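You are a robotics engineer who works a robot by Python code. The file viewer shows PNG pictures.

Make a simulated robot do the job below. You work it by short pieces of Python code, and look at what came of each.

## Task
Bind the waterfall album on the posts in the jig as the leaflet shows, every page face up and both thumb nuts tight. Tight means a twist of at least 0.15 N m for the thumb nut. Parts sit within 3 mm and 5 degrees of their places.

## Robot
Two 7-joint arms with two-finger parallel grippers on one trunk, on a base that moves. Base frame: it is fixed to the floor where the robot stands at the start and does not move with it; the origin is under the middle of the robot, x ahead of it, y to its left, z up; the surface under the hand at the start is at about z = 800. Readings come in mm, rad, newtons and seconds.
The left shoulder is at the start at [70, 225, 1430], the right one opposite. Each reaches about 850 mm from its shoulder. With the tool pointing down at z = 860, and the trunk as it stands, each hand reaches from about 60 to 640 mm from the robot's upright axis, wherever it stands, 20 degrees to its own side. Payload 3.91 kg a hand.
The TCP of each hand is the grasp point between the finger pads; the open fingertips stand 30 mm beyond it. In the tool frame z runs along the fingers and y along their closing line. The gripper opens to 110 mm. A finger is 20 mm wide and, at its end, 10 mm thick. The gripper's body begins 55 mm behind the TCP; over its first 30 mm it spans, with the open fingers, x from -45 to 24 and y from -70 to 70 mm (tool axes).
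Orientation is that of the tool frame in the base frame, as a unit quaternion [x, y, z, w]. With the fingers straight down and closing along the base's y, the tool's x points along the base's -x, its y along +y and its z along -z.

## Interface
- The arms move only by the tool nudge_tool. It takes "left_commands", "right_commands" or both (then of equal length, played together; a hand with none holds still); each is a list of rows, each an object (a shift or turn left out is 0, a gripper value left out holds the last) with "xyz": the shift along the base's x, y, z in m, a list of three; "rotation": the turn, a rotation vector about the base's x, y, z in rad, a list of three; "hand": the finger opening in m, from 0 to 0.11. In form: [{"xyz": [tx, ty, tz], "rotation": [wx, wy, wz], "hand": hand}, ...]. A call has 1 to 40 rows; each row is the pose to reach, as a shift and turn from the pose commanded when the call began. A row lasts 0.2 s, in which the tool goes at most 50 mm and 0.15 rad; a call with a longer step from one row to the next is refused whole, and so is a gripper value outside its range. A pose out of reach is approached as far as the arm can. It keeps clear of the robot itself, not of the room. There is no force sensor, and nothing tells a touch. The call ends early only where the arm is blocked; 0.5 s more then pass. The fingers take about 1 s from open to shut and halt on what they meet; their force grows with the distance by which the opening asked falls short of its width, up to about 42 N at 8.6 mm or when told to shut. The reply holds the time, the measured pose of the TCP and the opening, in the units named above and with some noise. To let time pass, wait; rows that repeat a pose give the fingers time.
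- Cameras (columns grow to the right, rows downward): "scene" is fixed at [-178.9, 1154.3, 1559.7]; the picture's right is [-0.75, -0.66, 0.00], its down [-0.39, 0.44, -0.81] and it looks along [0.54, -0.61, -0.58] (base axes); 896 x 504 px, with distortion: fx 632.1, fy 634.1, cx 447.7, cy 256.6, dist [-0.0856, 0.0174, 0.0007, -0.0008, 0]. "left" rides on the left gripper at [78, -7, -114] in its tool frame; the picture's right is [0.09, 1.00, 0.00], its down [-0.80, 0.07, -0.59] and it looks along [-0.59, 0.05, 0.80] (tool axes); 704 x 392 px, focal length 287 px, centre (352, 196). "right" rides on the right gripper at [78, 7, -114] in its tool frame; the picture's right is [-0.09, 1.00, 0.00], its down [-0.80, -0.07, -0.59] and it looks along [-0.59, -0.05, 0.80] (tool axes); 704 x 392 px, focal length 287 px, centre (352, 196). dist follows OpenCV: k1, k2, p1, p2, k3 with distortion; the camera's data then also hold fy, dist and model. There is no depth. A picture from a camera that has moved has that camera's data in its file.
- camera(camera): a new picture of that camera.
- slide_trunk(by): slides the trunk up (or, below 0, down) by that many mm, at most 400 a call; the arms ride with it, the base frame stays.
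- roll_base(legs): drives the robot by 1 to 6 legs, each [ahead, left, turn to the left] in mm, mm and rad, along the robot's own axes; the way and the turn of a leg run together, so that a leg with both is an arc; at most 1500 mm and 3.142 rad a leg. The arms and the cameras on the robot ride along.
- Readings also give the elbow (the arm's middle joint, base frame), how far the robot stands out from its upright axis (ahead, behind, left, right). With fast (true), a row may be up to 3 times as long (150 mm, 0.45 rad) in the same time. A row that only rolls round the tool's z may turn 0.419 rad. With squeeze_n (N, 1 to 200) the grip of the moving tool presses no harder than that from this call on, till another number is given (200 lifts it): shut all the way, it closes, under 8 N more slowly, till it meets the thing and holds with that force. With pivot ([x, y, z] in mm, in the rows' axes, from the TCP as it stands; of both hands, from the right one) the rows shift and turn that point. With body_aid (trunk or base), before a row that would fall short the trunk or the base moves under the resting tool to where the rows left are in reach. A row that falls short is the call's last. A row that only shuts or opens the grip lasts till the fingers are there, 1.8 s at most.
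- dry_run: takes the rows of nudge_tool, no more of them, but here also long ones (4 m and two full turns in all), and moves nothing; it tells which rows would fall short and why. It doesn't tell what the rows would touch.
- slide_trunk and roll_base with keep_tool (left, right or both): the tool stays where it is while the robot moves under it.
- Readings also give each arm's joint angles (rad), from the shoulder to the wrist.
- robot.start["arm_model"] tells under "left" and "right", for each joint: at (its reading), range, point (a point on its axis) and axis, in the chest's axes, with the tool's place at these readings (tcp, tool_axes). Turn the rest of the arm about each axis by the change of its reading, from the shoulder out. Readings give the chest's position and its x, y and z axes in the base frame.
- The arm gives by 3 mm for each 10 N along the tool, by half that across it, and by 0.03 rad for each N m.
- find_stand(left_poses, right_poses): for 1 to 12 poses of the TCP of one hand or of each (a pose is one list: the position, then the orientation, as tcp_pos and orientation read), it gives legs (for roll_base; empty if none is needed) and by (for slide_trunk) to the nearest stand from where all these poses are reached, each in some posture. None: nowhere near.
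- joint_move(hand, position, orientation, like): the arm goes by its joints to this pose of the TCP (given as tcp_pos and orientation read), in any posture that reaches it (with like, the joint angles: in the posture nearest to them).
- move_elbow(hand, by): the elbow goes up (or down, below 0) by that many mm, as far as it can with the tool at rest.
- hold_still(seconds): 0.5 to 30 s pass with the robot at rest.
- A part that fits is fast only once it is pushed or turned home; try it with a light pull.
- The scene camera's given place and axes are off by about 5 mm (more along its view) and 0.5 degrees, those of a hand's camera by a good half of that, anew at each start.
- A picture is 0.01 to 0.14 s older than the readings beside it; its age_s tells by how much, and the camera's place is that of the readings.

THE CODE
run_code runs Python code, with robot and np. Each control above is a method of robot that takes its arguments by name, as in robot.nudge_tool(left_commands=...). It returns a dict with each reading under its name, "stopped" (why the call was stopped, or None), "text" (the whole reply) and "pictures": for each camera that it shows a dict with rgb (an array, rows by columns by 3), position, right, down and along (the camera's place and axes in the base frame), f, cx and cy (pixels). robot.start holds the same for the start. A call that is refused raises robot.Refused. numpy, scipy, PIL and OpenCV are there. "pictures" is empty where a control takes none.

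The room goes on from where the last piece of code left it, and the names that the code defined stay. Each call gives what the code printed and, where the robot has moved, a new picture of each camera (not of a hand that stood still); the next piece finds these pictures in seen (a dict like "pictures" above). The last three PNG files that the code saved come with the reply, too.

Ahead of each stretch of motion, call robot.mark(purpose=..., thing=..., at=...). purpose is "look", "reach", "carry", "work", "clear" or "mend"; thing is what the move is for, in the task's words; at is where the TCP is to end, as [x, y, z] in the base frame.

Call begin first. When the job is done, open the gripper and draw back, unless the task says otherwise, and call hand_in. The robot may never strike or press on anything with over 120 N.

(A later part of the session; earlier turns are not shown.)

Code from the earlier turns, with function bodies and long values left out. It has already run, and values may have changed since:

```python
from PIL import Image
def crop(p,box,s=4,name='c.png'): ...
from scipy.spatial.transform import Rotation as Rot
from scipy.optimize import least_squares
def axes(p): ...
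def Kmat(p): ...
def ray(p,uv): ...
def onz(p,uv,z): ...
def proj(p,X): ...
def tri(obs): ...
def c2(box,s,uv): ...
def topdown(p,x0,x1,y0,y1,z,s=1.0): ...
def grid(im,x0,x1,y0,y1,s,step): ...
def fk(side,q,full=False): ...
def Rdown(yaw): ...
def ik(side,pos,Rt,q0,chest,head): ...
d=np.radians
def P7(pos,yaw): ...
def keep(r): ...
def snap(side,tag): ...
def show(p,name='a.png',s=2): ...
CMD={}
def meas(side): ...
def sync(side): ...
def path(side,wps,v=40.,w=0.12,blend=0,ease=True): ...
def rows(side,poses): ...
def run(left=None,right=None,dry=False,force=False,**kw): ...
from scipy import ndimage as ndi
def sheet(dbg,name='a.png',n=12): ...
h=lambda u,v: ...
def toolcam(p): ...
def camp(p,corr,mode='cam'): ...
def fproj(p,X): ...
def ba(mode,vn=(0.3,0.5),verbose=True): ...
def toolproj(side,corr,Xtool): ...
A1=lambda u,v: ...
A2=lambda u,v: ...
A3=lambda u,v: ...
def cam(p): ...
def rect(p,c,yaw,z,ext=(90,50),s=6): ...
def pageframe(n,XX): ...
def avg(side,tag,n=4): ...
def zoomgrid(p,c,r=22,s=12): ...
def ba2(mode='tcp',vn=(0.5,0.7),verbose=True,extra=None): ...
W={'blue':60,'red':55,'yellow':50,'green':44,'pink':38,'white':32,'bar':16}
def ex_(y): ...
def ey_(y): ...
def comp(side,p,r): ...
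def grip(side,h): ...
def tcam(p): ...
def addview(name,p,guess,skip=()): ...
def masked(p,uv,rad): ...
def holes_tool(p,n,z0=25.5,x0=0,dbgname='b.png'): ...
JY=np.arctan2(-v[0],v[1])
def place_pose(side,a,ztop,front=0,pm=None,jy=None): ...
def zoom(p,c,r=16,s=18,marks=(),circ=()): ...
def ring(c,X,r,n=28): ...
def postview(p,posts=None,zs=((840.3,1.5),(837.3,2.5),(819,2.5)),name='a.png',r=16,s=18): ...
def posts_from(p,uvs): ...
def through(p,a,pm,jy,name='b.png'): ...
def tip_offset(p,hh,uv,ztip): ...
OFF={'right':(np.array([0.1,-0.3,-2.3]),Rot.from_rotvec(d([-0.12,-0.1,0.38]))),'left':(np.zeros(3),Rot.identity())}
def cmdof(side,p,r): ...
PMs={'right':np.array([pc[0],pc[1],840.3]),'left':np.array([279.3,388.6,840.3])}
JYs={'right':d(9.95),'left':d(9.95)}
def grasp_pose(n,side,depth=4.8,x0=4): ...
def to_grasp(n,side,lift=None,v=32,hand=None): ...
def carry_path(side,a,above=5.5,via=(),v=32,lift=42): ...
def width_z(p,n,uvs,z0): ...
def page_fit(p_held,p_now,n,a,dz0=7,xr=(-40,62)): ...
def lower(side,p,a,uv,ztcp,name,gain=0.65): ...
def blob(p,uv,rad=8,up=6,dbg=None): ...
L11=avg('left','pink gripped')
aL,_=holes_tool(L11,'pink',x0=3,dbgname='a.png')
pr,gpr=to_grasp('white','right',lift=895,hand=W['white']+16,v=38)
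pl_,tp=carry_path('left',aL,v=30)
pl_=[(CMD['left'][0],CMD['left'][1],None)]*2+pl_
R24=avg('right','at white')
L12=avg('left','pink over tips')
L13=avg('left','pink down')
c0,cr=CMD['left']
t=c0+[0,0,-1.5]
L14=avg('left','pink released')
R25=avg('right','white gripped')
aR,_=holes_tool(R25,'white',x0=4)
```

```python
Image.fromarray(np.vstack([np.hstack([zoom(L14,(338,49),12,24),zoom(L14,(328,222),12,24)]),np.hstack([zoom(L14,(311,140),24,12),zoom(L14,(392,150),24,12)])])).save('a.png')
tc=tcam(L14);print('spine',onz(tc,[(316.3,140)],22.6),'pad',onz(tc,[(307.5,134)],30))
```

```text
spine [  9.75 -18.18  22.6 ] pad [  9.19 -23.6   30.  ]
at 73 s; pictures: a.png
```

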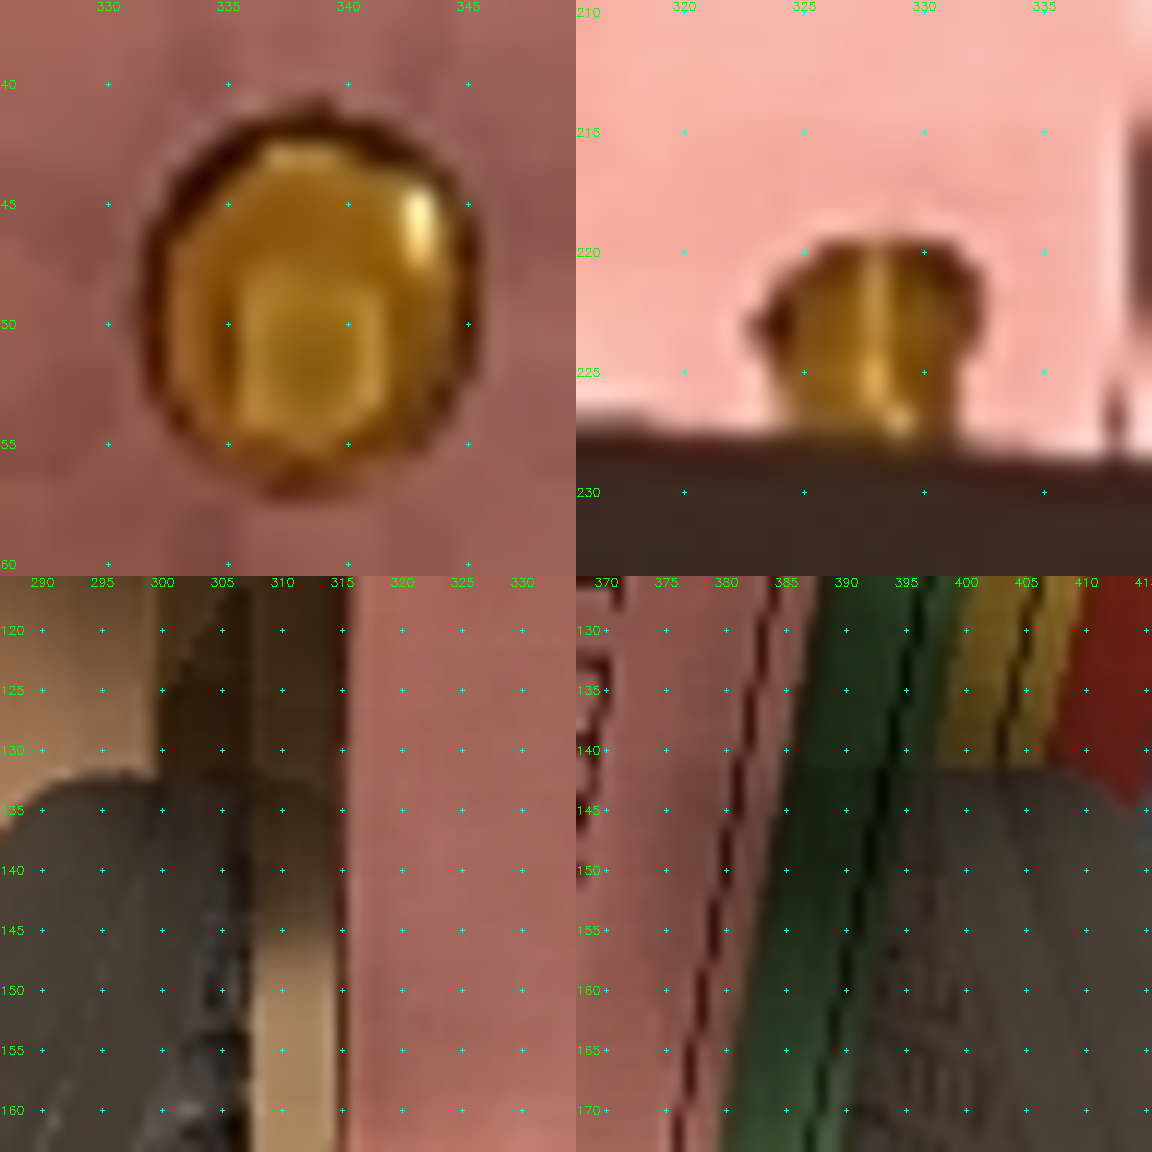

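```python
c0,cr=CMD['left']
robot.mark(purpose='mend',thing='pink page',at=list(map(float,c0+OFF['left'][0]-4.9*ex_(JY))))
r=run(left=[(c0-s*ex_(JY),cr,None) for s in (2,3.5,4.3,4.9)])
L15=avg('left','pink nudged');show(L15)
def page_fit2(p_held,p_now,n,a,dy,dzs=(-2,2,6,9)):
    global _dy
    side=p_held['side'];sg=1 if side=='right' else -1;tc=tcam(p_held);m=a.mean(0)
    xs=np.arange(-40,62,0.6);ys=np.arange(-(W[n]-9)+2.5,-5,0.6)*sg
    Xg,Yg=np.meshgrid(xs,ys);P=np.stack([Xg,Yg,0*Xg],-1)
    def samp(p,x,blur):
        g=p['_g'][blur];Q=Rot.from_rotvec(x[3:]/100).apply(P.reshape(-1,3))+m+x[:3]
        uv=fproj(tc,Q);v=ndi.map_coordinates(g,[uv[:,1],uv[:,0]],order=1,mode='nearest').reshape(Xg.shape)
        v=v-ndi.gaussian_filter(v,10);return (v/ (np.sqrt(ndi.gaussian_filter(v*v,14))+3)).ravel()
    for p in (p_held,p_now):
        g=p['rgb'].astype('f4').mean(2);p['_g']={b:ndi.gaussian_filter(g,b) for b in (2.0,0.8)}
    best=None
    for dz in dzs:
        x=np.array([0,dy,dz,-sg*26 if dz<0 else 0,0,0.])
        for b in (2.0,0.8):
            t=samp(p_held,np.zeros(6),b);s=least_squares(lambda x:samp(p_now,x,b)-t,x,loss='soft_l1',jac='3-point');x=s.x
        if best is None or s.cost<best[0]: best=(s.cost,x)
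    x=best[1];H=p_now['tcp']+Rot.from_quat(p_now['quat']).apply(m+x[:3])
    print(n,'moved in tool',x[:3],'tilt deg',np.degrees(x[3:]/100),'hole mid at',H,'cost',round(best[0]/Xg.size,3))
    return x,H
page_fit2(L12,L15,'pink',aL,-4.3);
```

```text
NOTE ["left joints allow a turn about the tool's z of: [2.094, -1.571]"]
left at [264.2 388.7 859.9] err [ 0.08 -0.25 -1.1 ] rot err deg [ 0.1  -0.09 -0.03] open 46.2 q [-0.19  0.24 -0.7   1.96  0.54 -1.67  1.89]
pink moved in tool [-0.56 -3.86  6.45] tilt deg [-0.38 -0.03 -0.51] hole mid at [278.14 389.71 827.12] cost 0.053
at 74 s; pictures: scene, left, a.png
```

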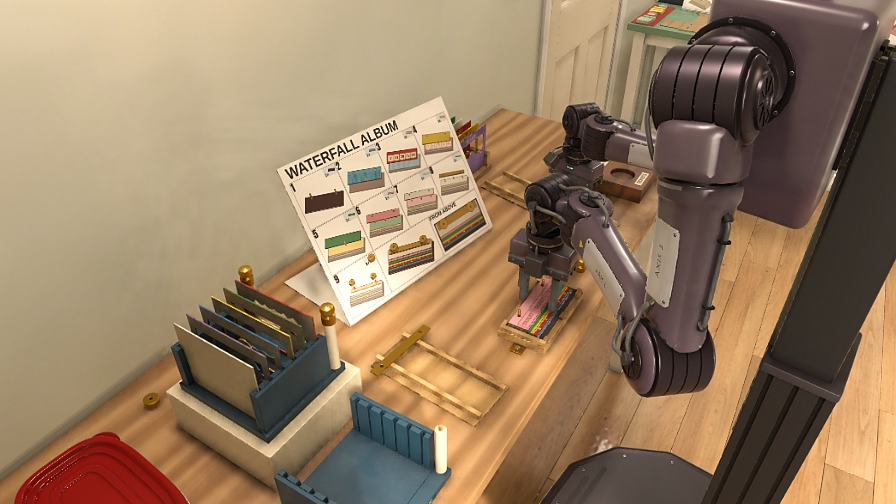

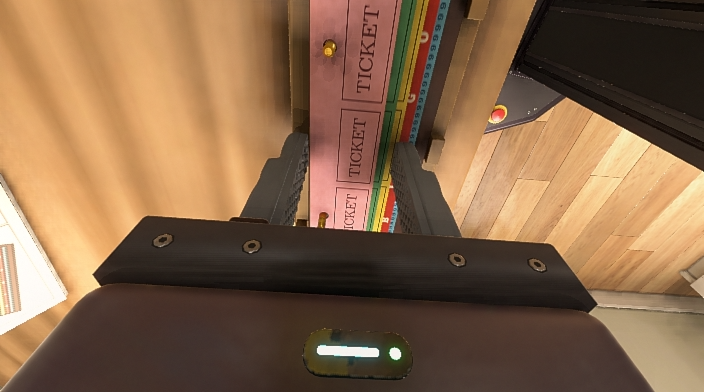

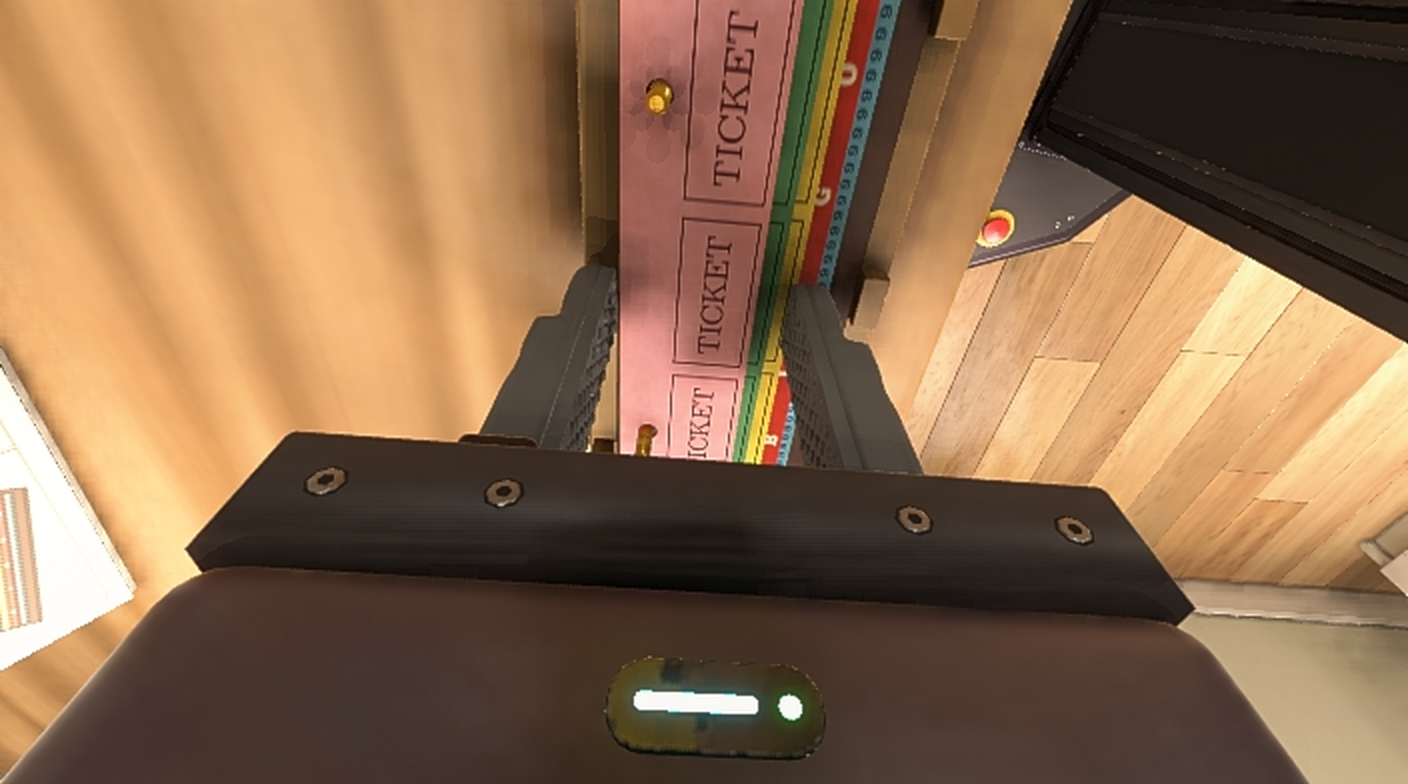

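```python
pl_,gpl=to_grasp('bar','left',lift=892,hand=36,v=34)
pr,tp=carry_path('right',aR,v=34)
pr=[(CMD['right'][0],CMD['right'][1],None)]*1+pr
print(len(pl_),len(pr),'closest y gap',min(l[0][1]-r_[0][1] for l,r_ in zip(pl_+[pl_[-1]]*10,pr)))
robot.mark(purpose='carry',thing='white page',at=list(map(float,tp)))
r=run(left=pl_,right=pr)
L16=avg('left','at bar');aL,_=holes_tool(L16,'bar',x0=4,dbgname='a.png')
R26=avg('right','white over tips');through(R26,aR,PMs['right'],JYs['right'])
```

```text
14 18 closest y gap 247.81366488111536
NOTE ["left joints allow a turn about the tool's z of: [5.411, -2.793]", "right joints allow a turn about the tool's z of: [1.571, -2.094]"]
left at [374.8 631.  844.5] err [-0.41  0.72  0.18] rot err deg [ 0.01 -0.17  0.15] open 36.1 q [ 0.    0.03  0.13  1.64  0.41 -1.64  1.07]
right at [271.8 383.2 871.2] err [-0.85  0.74 -2.53] rot err deg [-0.36 -0.2   0.48] open 31.6 q [ 0.12  0.   -1.06  1.64  0.68 -1.74  1.84]
holes px [360.72  54.19 343.54 221.58] tool [ 50.3    0.18  29.02 -49.7    0.06  29.02] mid [ 0.3   0.12 29.02] turn deg 0.0688649049088716
hole px [359.48  52.62] tip predicted [361.17  52.91] tip if centred [359.22  50.52]
hole px [370.83 222.54] tip predicted [371.43 218.16] tip if centred [370.37 217.01]
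at 79 s; pictures: scene, right, left, a.png, b.png
```

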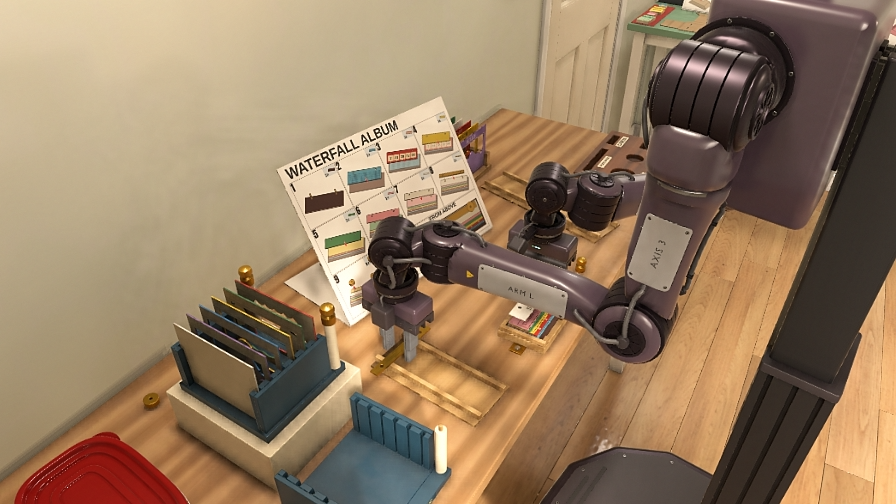

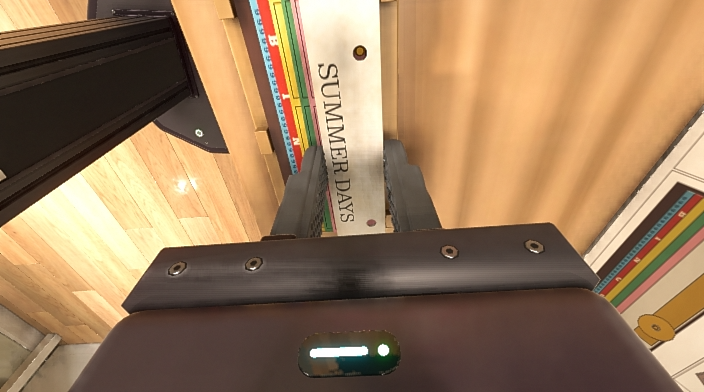

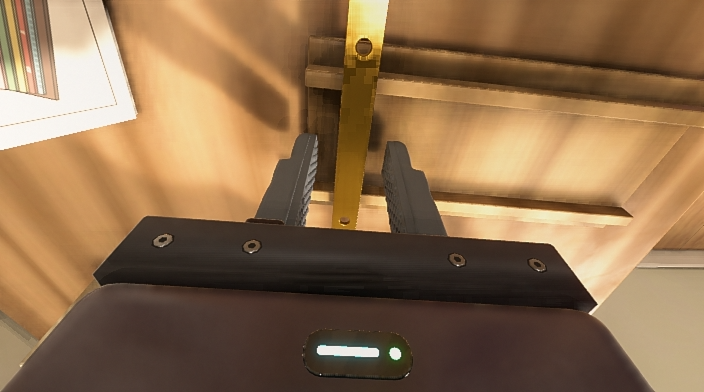

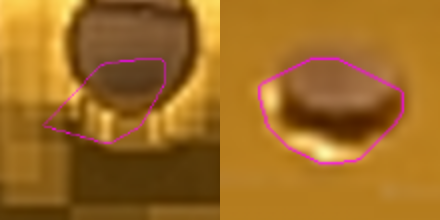

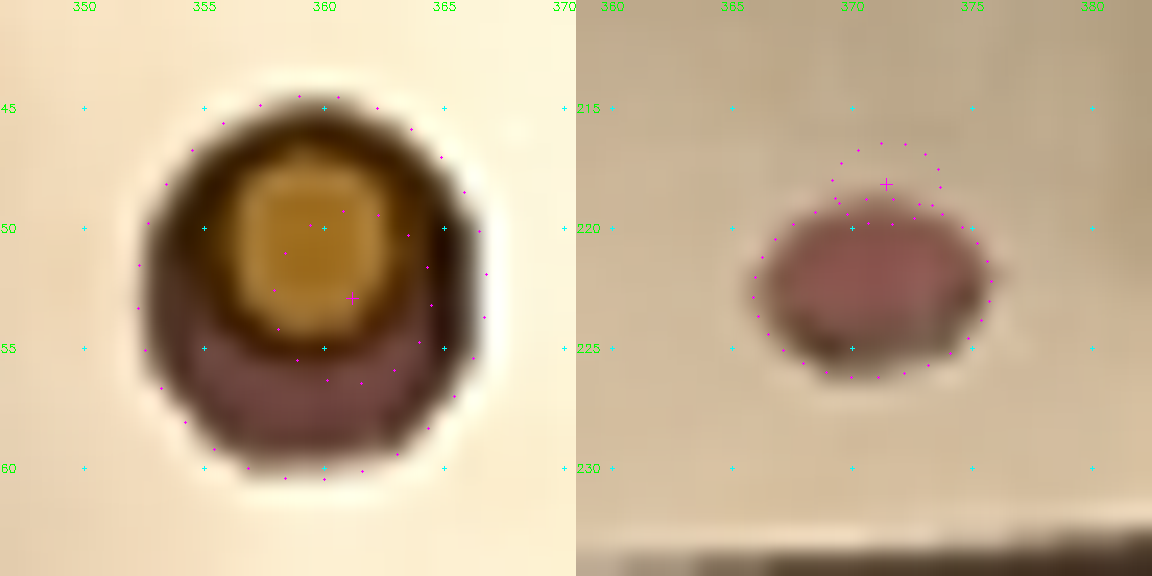

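```python
dd=lower('right',R26,aR,(359.5,50.7),835.3+25.6,'white page',gain=0.5)
R27=avg('right','white down');through(R27,aR,PMs['right'],JYs['right']);page_fit(R26,R27,'white',aR,dz0=0);
```

```text
shift [ 0.14 -0.08] page above tip 5.044585887147832
NOTE ["right joints allow a turn about the tool's z of: [1.745, -2.094]"]
right at [272.4 383.4 862.3] err [-0.32  0.98 -0.9 ] rot err deg [-0.36 -0.2   0.48] open 31.6 q [ 0.11 -0.01 -1.05  1.61  0.68 -1.7   1.82]
hole px [359.48  52.62] tip predicted [360.34  57.29] tip if centred [359.68  54.31]
hole px [370.83 222.54] tip predicted [371.26 227.49] tip if centred [371.12 226.11]
white moved in tool [-0.01  0.   -0.01] tilt deg [-0.12 -0.01 -0.  ] hole mid at [278.43 389.04 836.67] cost 0.004
at 80 s; pictures: scene, right, b.png
```

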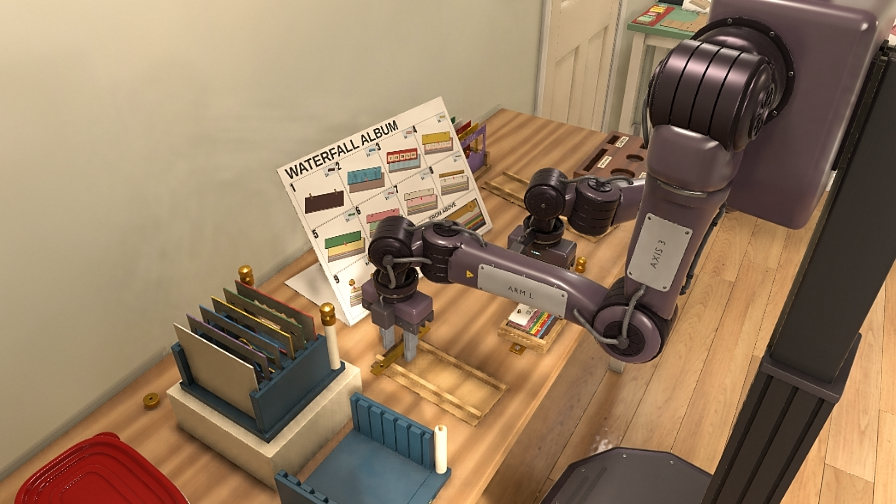

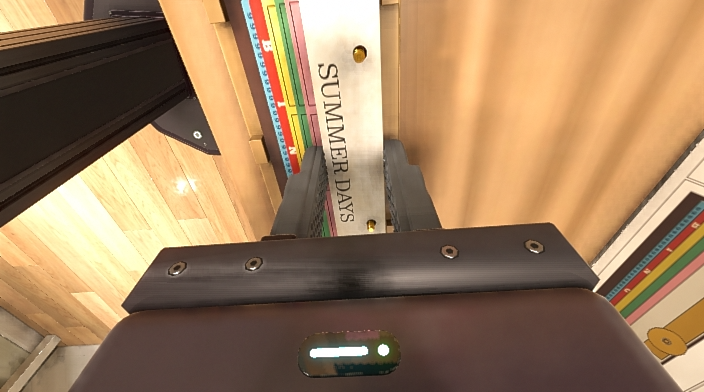

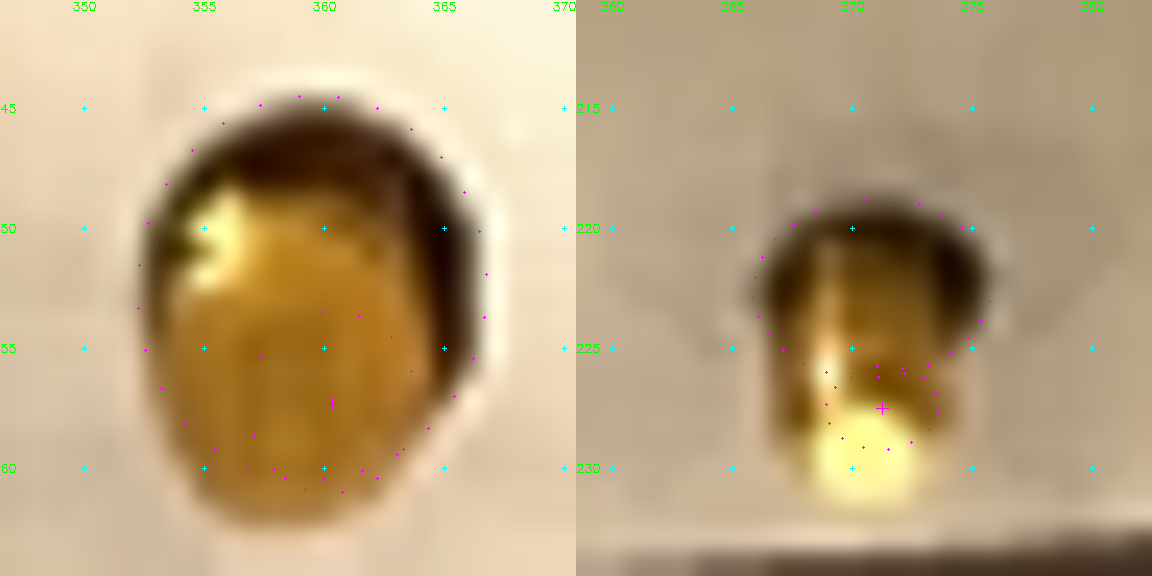

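```python
c0,cr=CMD['right'];t=c0-0.35*ex_(JY)-0.7*ey_(JY)
robot.mark(purpose='carry',thing='white page',at=[272,382,860.5])
r=run(right=[(t+[0,0,-0.4],cr,None)])
R28=avg('right','white down');through(R28,aR,PMs['right'],JYs['right']);page_fit(R26,R28,'white',aR,dz0=0);
Image.fromarray(np.hstack([zoom(L16,(363,46),14,20),zoom(L16,(344,220),14,20)])).save('a.png')
```

```text
NOTE ["right joints allow a turn about the tool's z of: [1.745, -2.094]"]
right at [274.  381.9 860.3] err [ 1.5   0.23 -2.5 ] rot err deg [-0.43 -0.29  0.48] open 31.6 q [ 0.1  -0.01 -1.05  1.61  0.68 -1.7   1.82]
hole px [359.48  52.62] tip predicted [357.01  54.02] tip if centred [359.8   55.26]
hole px [370.83 222.54] tip predicted [369.17 227.64] tip if centred [371.29 228.19]
white moved in tool [-0.01  0.    0.01] tilt deg [-0.05 -0.01 -0.01] hole mid at [280.07 387.5  834.66] cost 0.004
at 81 s; pictures: scene, b.png, a.png
```

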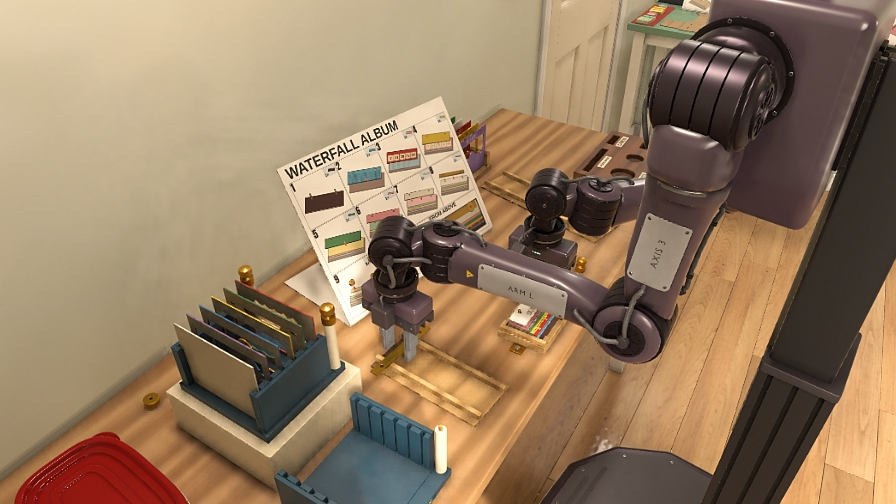

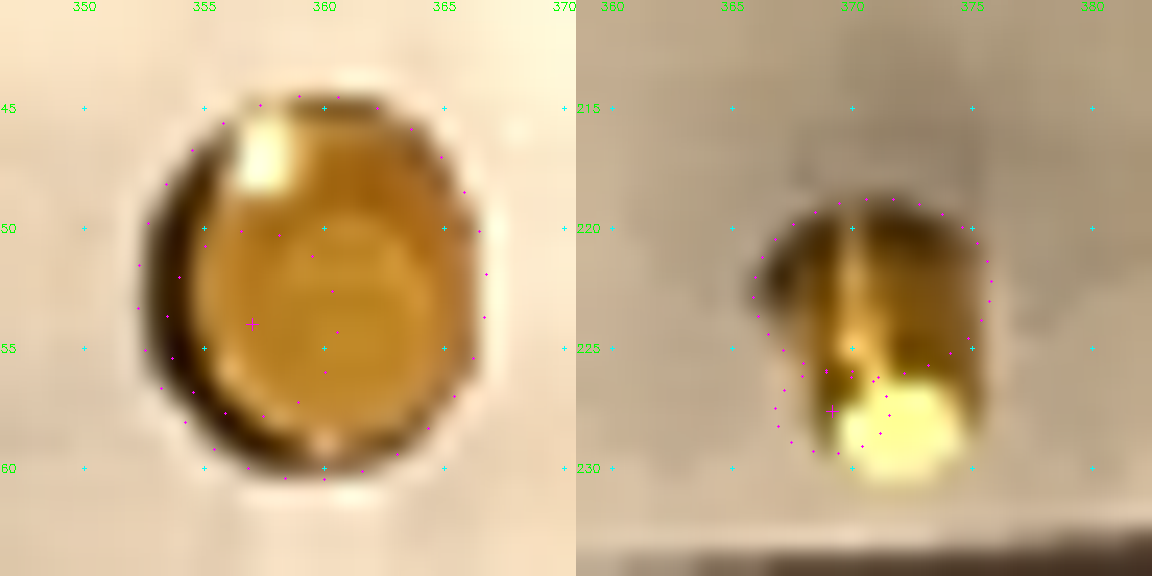

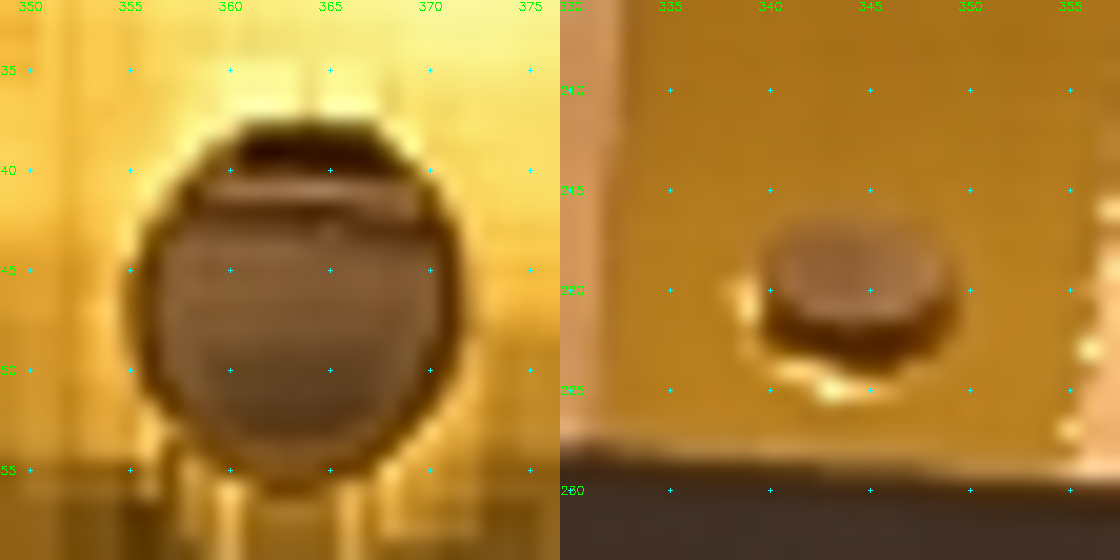

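```python
c0,cr=CMD['right'];u=0.45*ex_(JY)+0.65*ey_(JY)
robot.mark(purpose='carry',thing='white page',at=[272.5,382.5,858])
r=run(right=[(c0+u*s+[0,0,-z],cr,None) for s,z in ((0.25,1),(0.5,1.8),(0.75,2.3),(0.9,2.6))]+[(c0+u*0.9+[0,0,-2.6],cr,W['white']+8)])
R29=avg('right','white released');show(R29);page_fit2(R26,R29,'white',aR,0,dzs=(-2,1,4));
```

```text
NOTE ["right joints allow a turn about the tool's z of: [1.745, -2.269]"]
right at [272.5 381.2 858.7] err [-0.29 -1.12 -1.5 ] rot err deg [-0.36 -0.2   0.48] open 40.1 q [ 0.1  -0.01 -1.04  1.61  0.68 -1.7   1.82]
white moved in tool [0.09 0.37 3.95] tilt deg [ 0.07  0.09 -0.03] hole mid at [278.88 386.98 829.11] cost 0.022
at 82 s; pictures: scene, right, a.png
```

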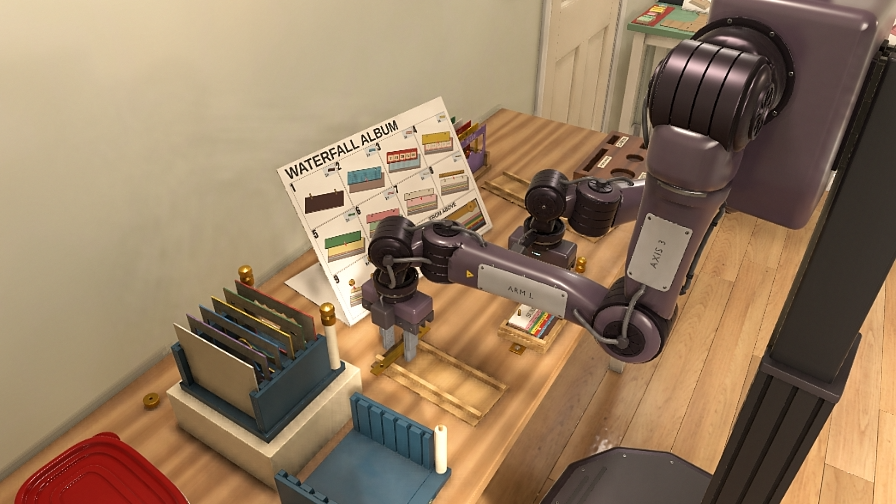

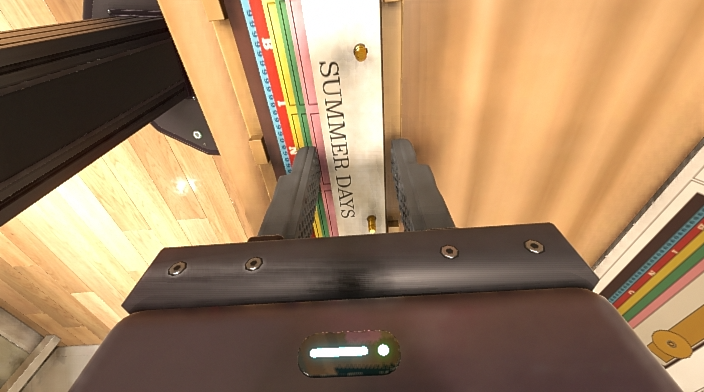

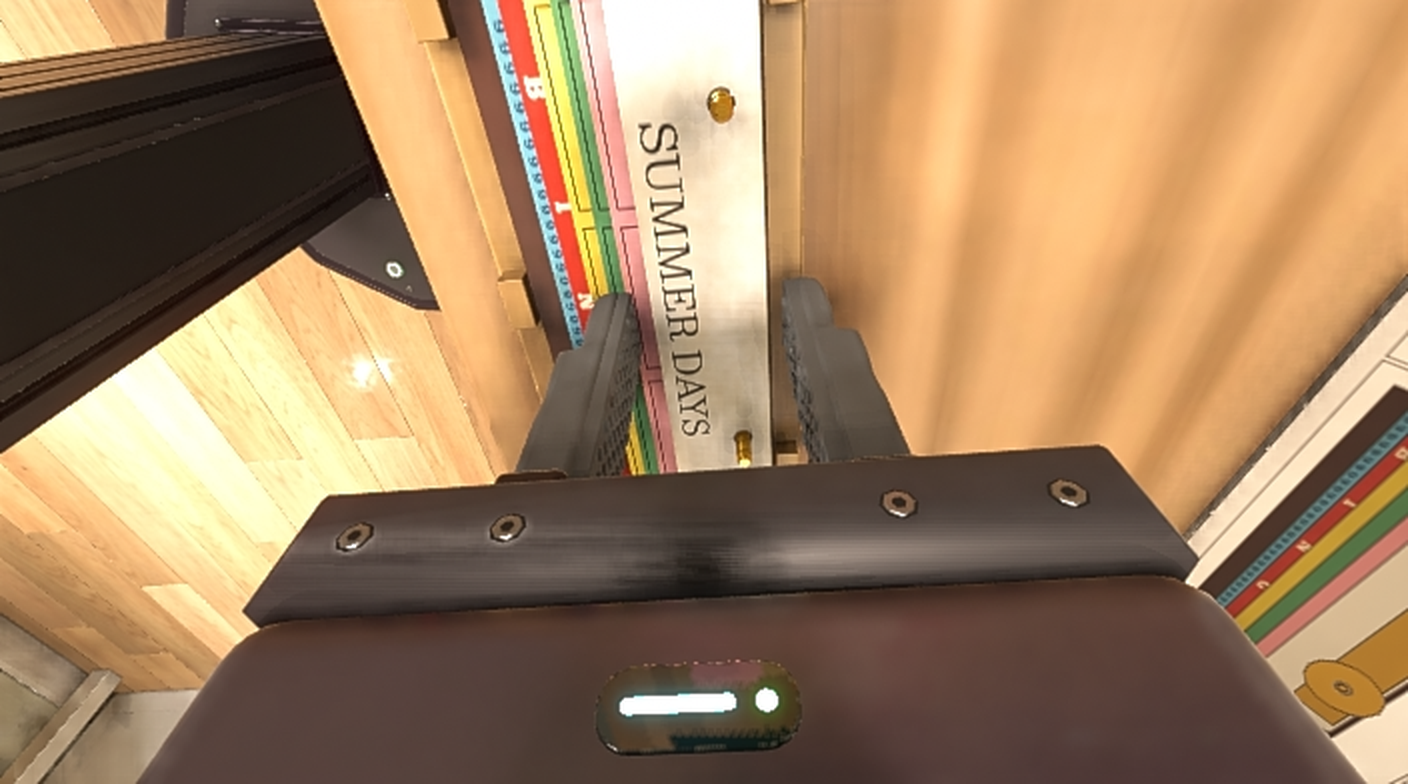

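```python
def holes_manual(p,uvs,z0=25.5):
    tc=tcam(p);a=onz(tc,uvs,z0);zc=tc['position'][2];z=zc+(z0-zc)*100/np.linalg.norm(a[0]-a[1]);a=onz(tc,uvs,z)
    print('tool',a.ravel(),'turn',np.degrees(np.arctan2(a[0,1]-a[1,1],a[0,0]-a[1,0])));return a
aL=holes_manual(L16,[(363.3,46.7),(344.3,220.4)])
c0,cr=CMD['right']
pr=[(c0+[0,0,8],cr,None)]+path('right',[(c0+[0,0,35],None,None),((335,130,940),Rdown(d(-85)),None)],v=40,blend=0.7)
cl,clr=CMD['left'];dz=-max(0,aL[0,2]-25.5)
gl=cl+[0,0,dz]-aL[:,1].mean()*ex_(d(4.8))
pl_=[(gl,clr,None)]*2+[(gl,clr,0)]*(len(pr)-2)
robot.mark(purpose='reach',thing='brass bar',at=list(map(float,gl+OFF['left'][0])))
r=run(left=pl_,right=pr,squeeze_n=15)
L17=avg('left','bar gripped')
Image.fromarray(np.hstack([zoom(L17,(361,46),14,20),zoom(L17,(344,220),14,20)])).save('a.png')
```

```text
tool [ 53.82   0.85  26.23 -46.18   0.36  26.23] turn 0.2817662966929094
NOTE ["left joints allow a turn about the tool's z of: [5.411, -2.793]", "right joints allow a turn about the tool's z of: [1.745, -1.047]"]
left at [375.6 629.6 842.8] err [ 0.99 -0.63 -0.8 ] rot err deg [0.08 0.23 0.07] open 15.2 q [ 0.01  0.03  0.13  1.63  0.41 -1.64  1.07]
right at [336.7 129.7 938.6] err [ 1.7 -0.3 -1.4] rot err deg [-0.31 -0.34  0.27] open 40.2 q [-0.09  0.3  -0.42  2.08  0.68 -1.94  1.34]
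at 85 s; pictures: scene, right, left, a.png
```

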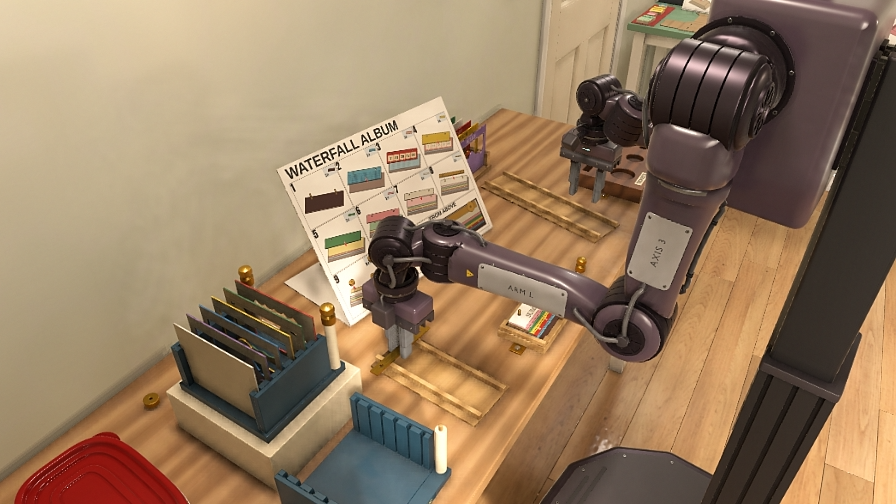

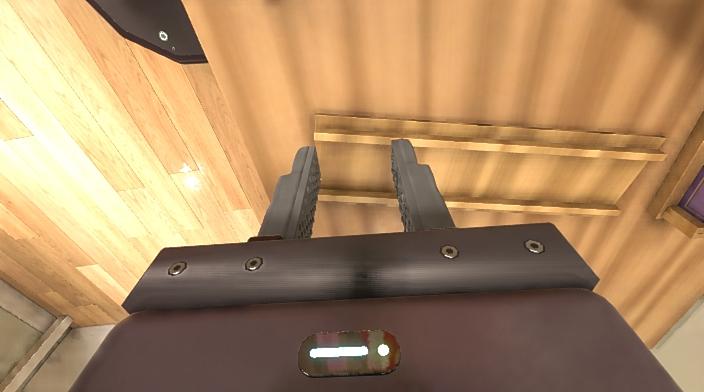

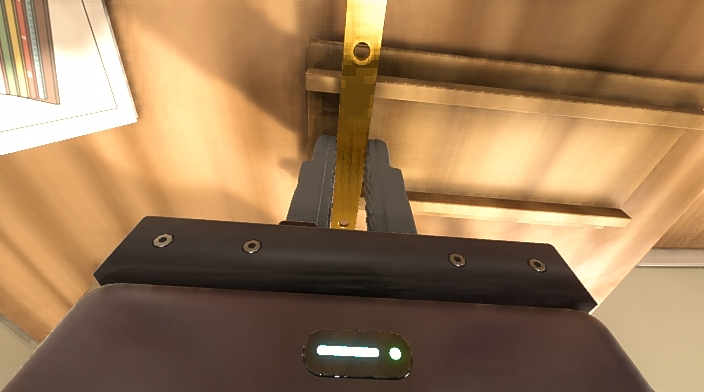

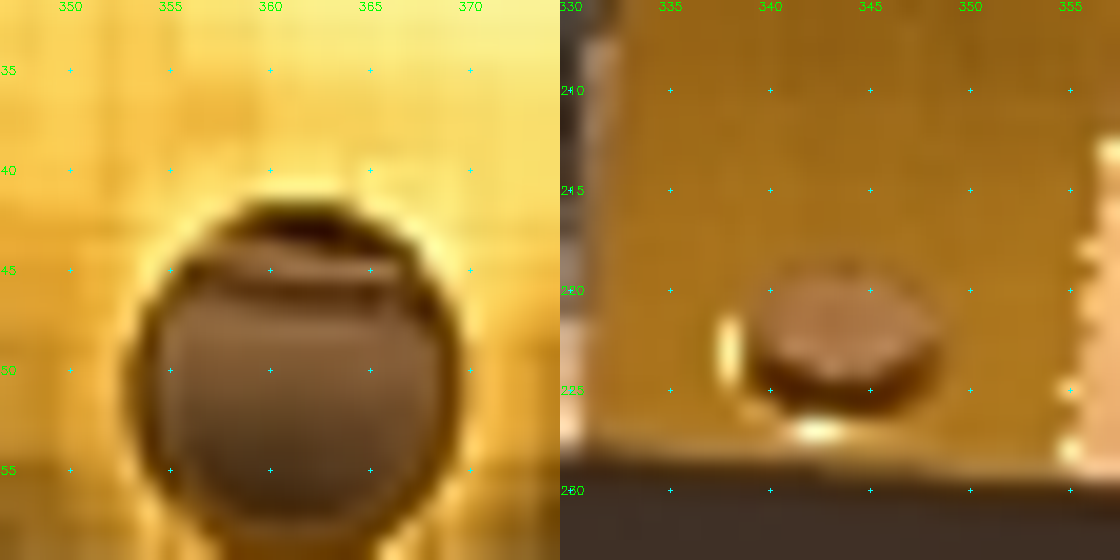

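```python
aL=holes_manual(L17,[(361.3,50.8),(343.6,222.8)])
pl_,tp=carry_path('left',aL,above=6.0,v=30)
robot.mark(purpose='carry',thing='brass bar',at=list(map(float,tp)))
r=run(left=pl_)
L18=avg('left','bar over tips');through(L18,aL,PMs['left'],JYs['left']);show(L18)
```

```text
tool [ 52.24   0.15  25.67 -47.76   0.05  25.67] turn 0.057796499928968056
NOTE ["left joints allow a turn about the tool's z of: [1.92, -1.571]"]
left at [278.3 391.7 872.9] err [-0.03 -0.2  -0.67] rot err deg [0.18 0.   0.01] open 15.2 q [-0.13  0.23 -0.7   1.95  0.59 -1.72  1.84]
hole px [361.3  50.8] tip predicted [362.52  47.4 ] tip if centred [360.97  48.01]
hole px [343.6 222.8] tip predicted [344.5  215.33] tip if centred [343.9  215.65]
at 89 s; pictures: scene, left, b.png, a.png
```

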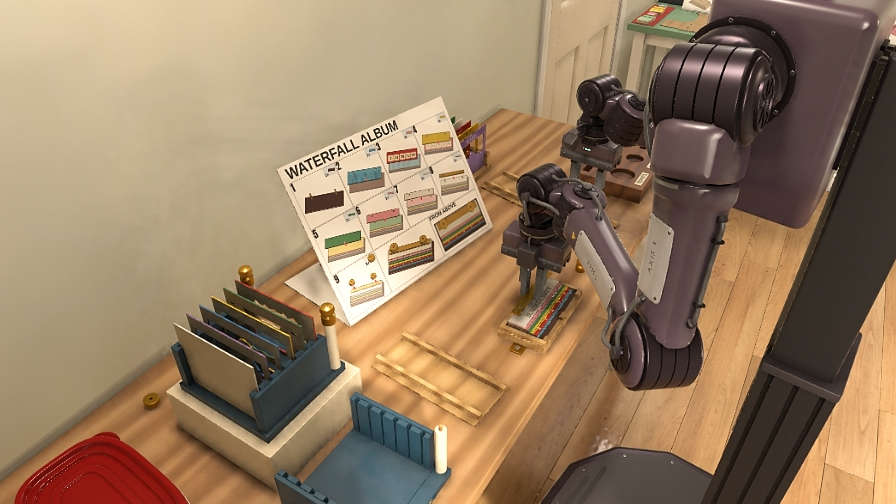

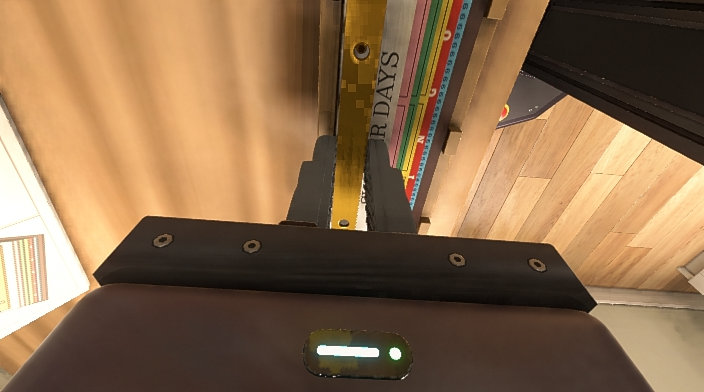

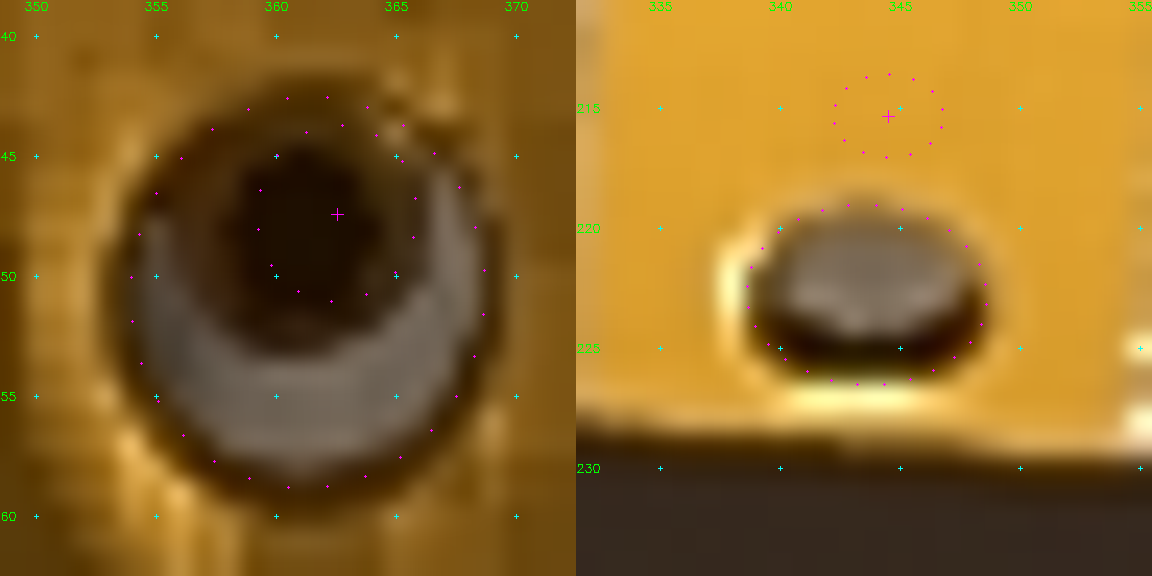

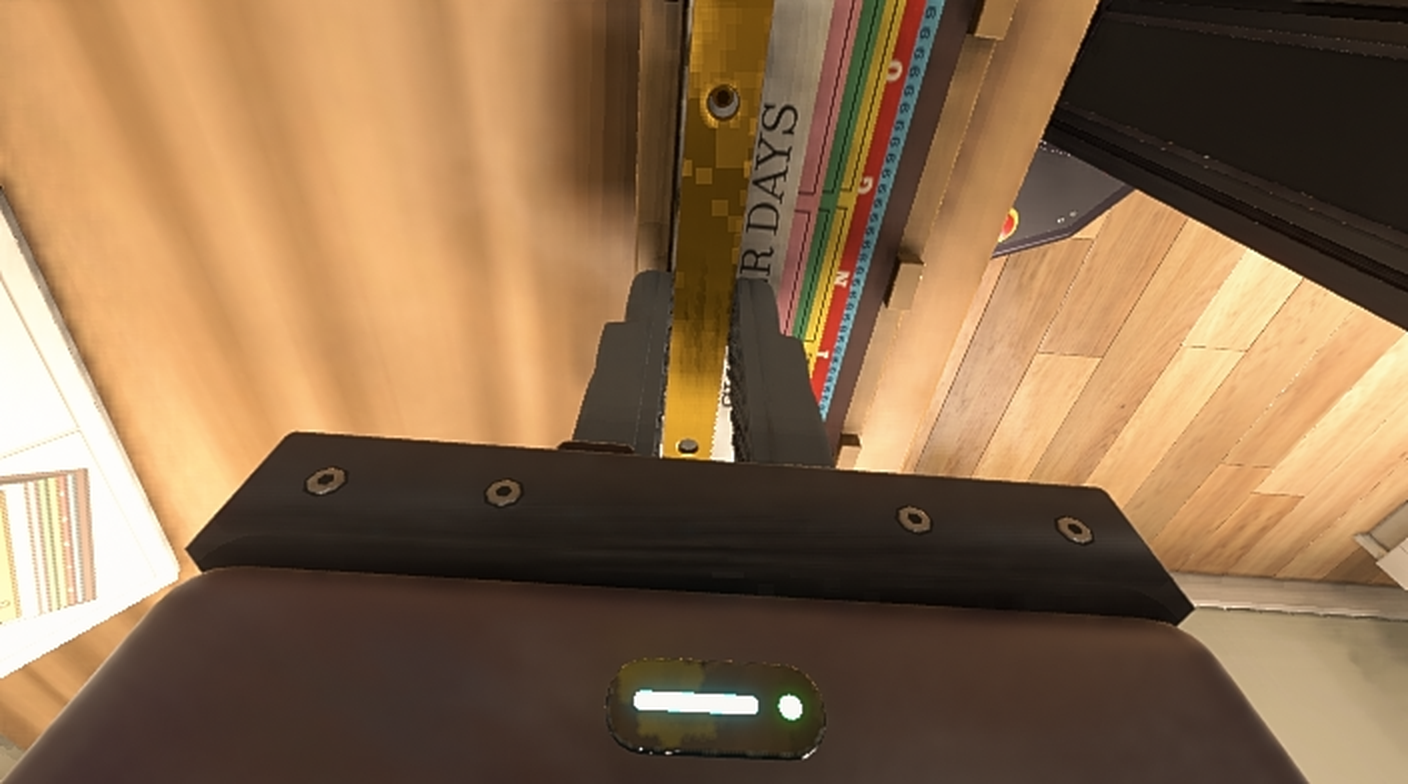

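```python
dd=lower('left',L18,aL,(361.2,47.8),860.3,'brass bar',gain=0.5)
L19=avg('left','bar down');through(L19,aL,PMs['left'],JYs['left'])
```

```text
shift [-0.06 -0.09] page above tip 6.79684199715382
NOTE ["left joints allow a turn about the tool's z of: [2.094, -1.571]"]
left at [279.1 391.4 859.9] err [ 0.8  -0.46 -2.  ] rot err deg [0.18 0.   0.01] open 15.2 q [-0.15  0.21 -0.69  1.92  0.59 -1.69  1.82]
hole px [361.3  50.8] tip predicted [364.84  54.31] tip if centred [361.63  53.57]
hole px [343.6 222.8] tip predicted [345.03 229.49] tip if centred [343.33 229.18]
at 91 s; pictures: scene, left, b.png
```

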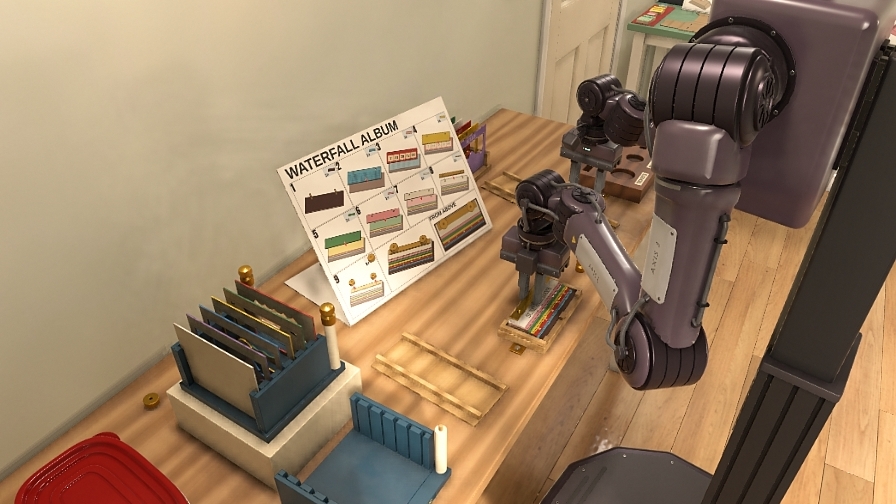

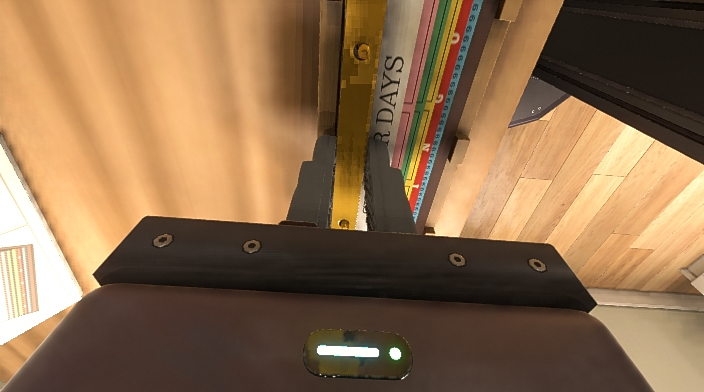

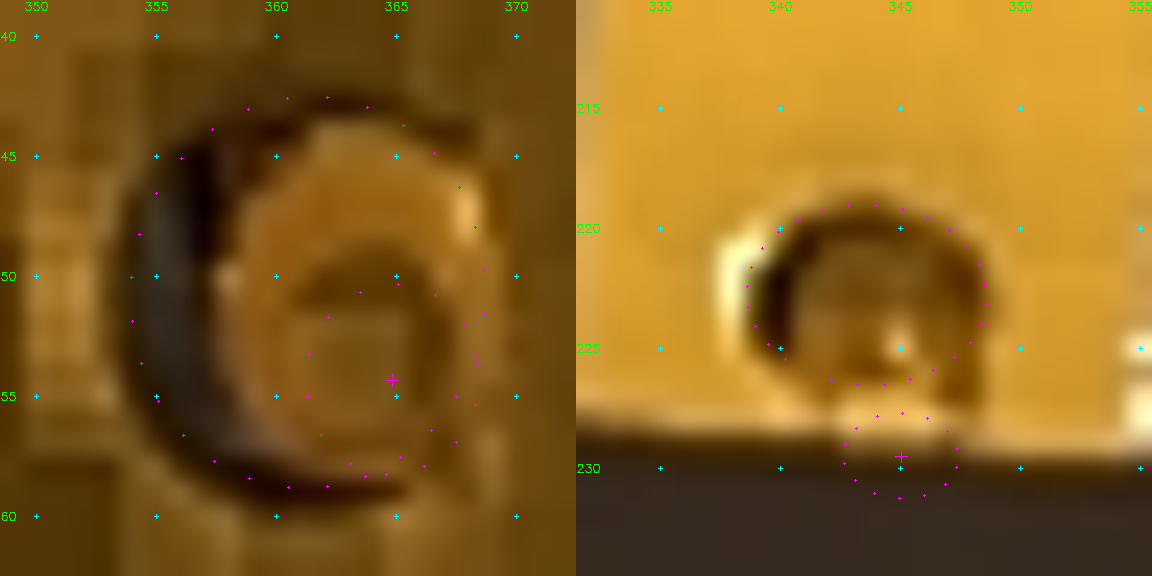

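```python
c0,cr=CMD['left'];t=c0-0.55*ex_(JY)+[0,0,-0.3]
robot.mark(purpose='carry',thing='brass bar',at=[278,391.4,860])
r=run(left=[(t,cr,None),(t,cr,40)])
L20=avg('left','bar released');show(L20)
Image.fromarray(np.hstack([zoom(L20,(361,50),24,12),zoom(L20,(344,215),24,12)])).save('b.png')
```

```text
NOTE ["left joints allow a turn about the tool's z of: [2.094, -1.571]"]
left at [278.6 391.2 859.5] err [ 0.84 -0.56 -2.1 ] rot err deg [0.16 0.16 0.01] open 40.3 q [-0.15  0.21 -0.69  1.92  0.59 -1.69  1.82]
at 92 s; pictures: scene, left, a.png, b.png
```

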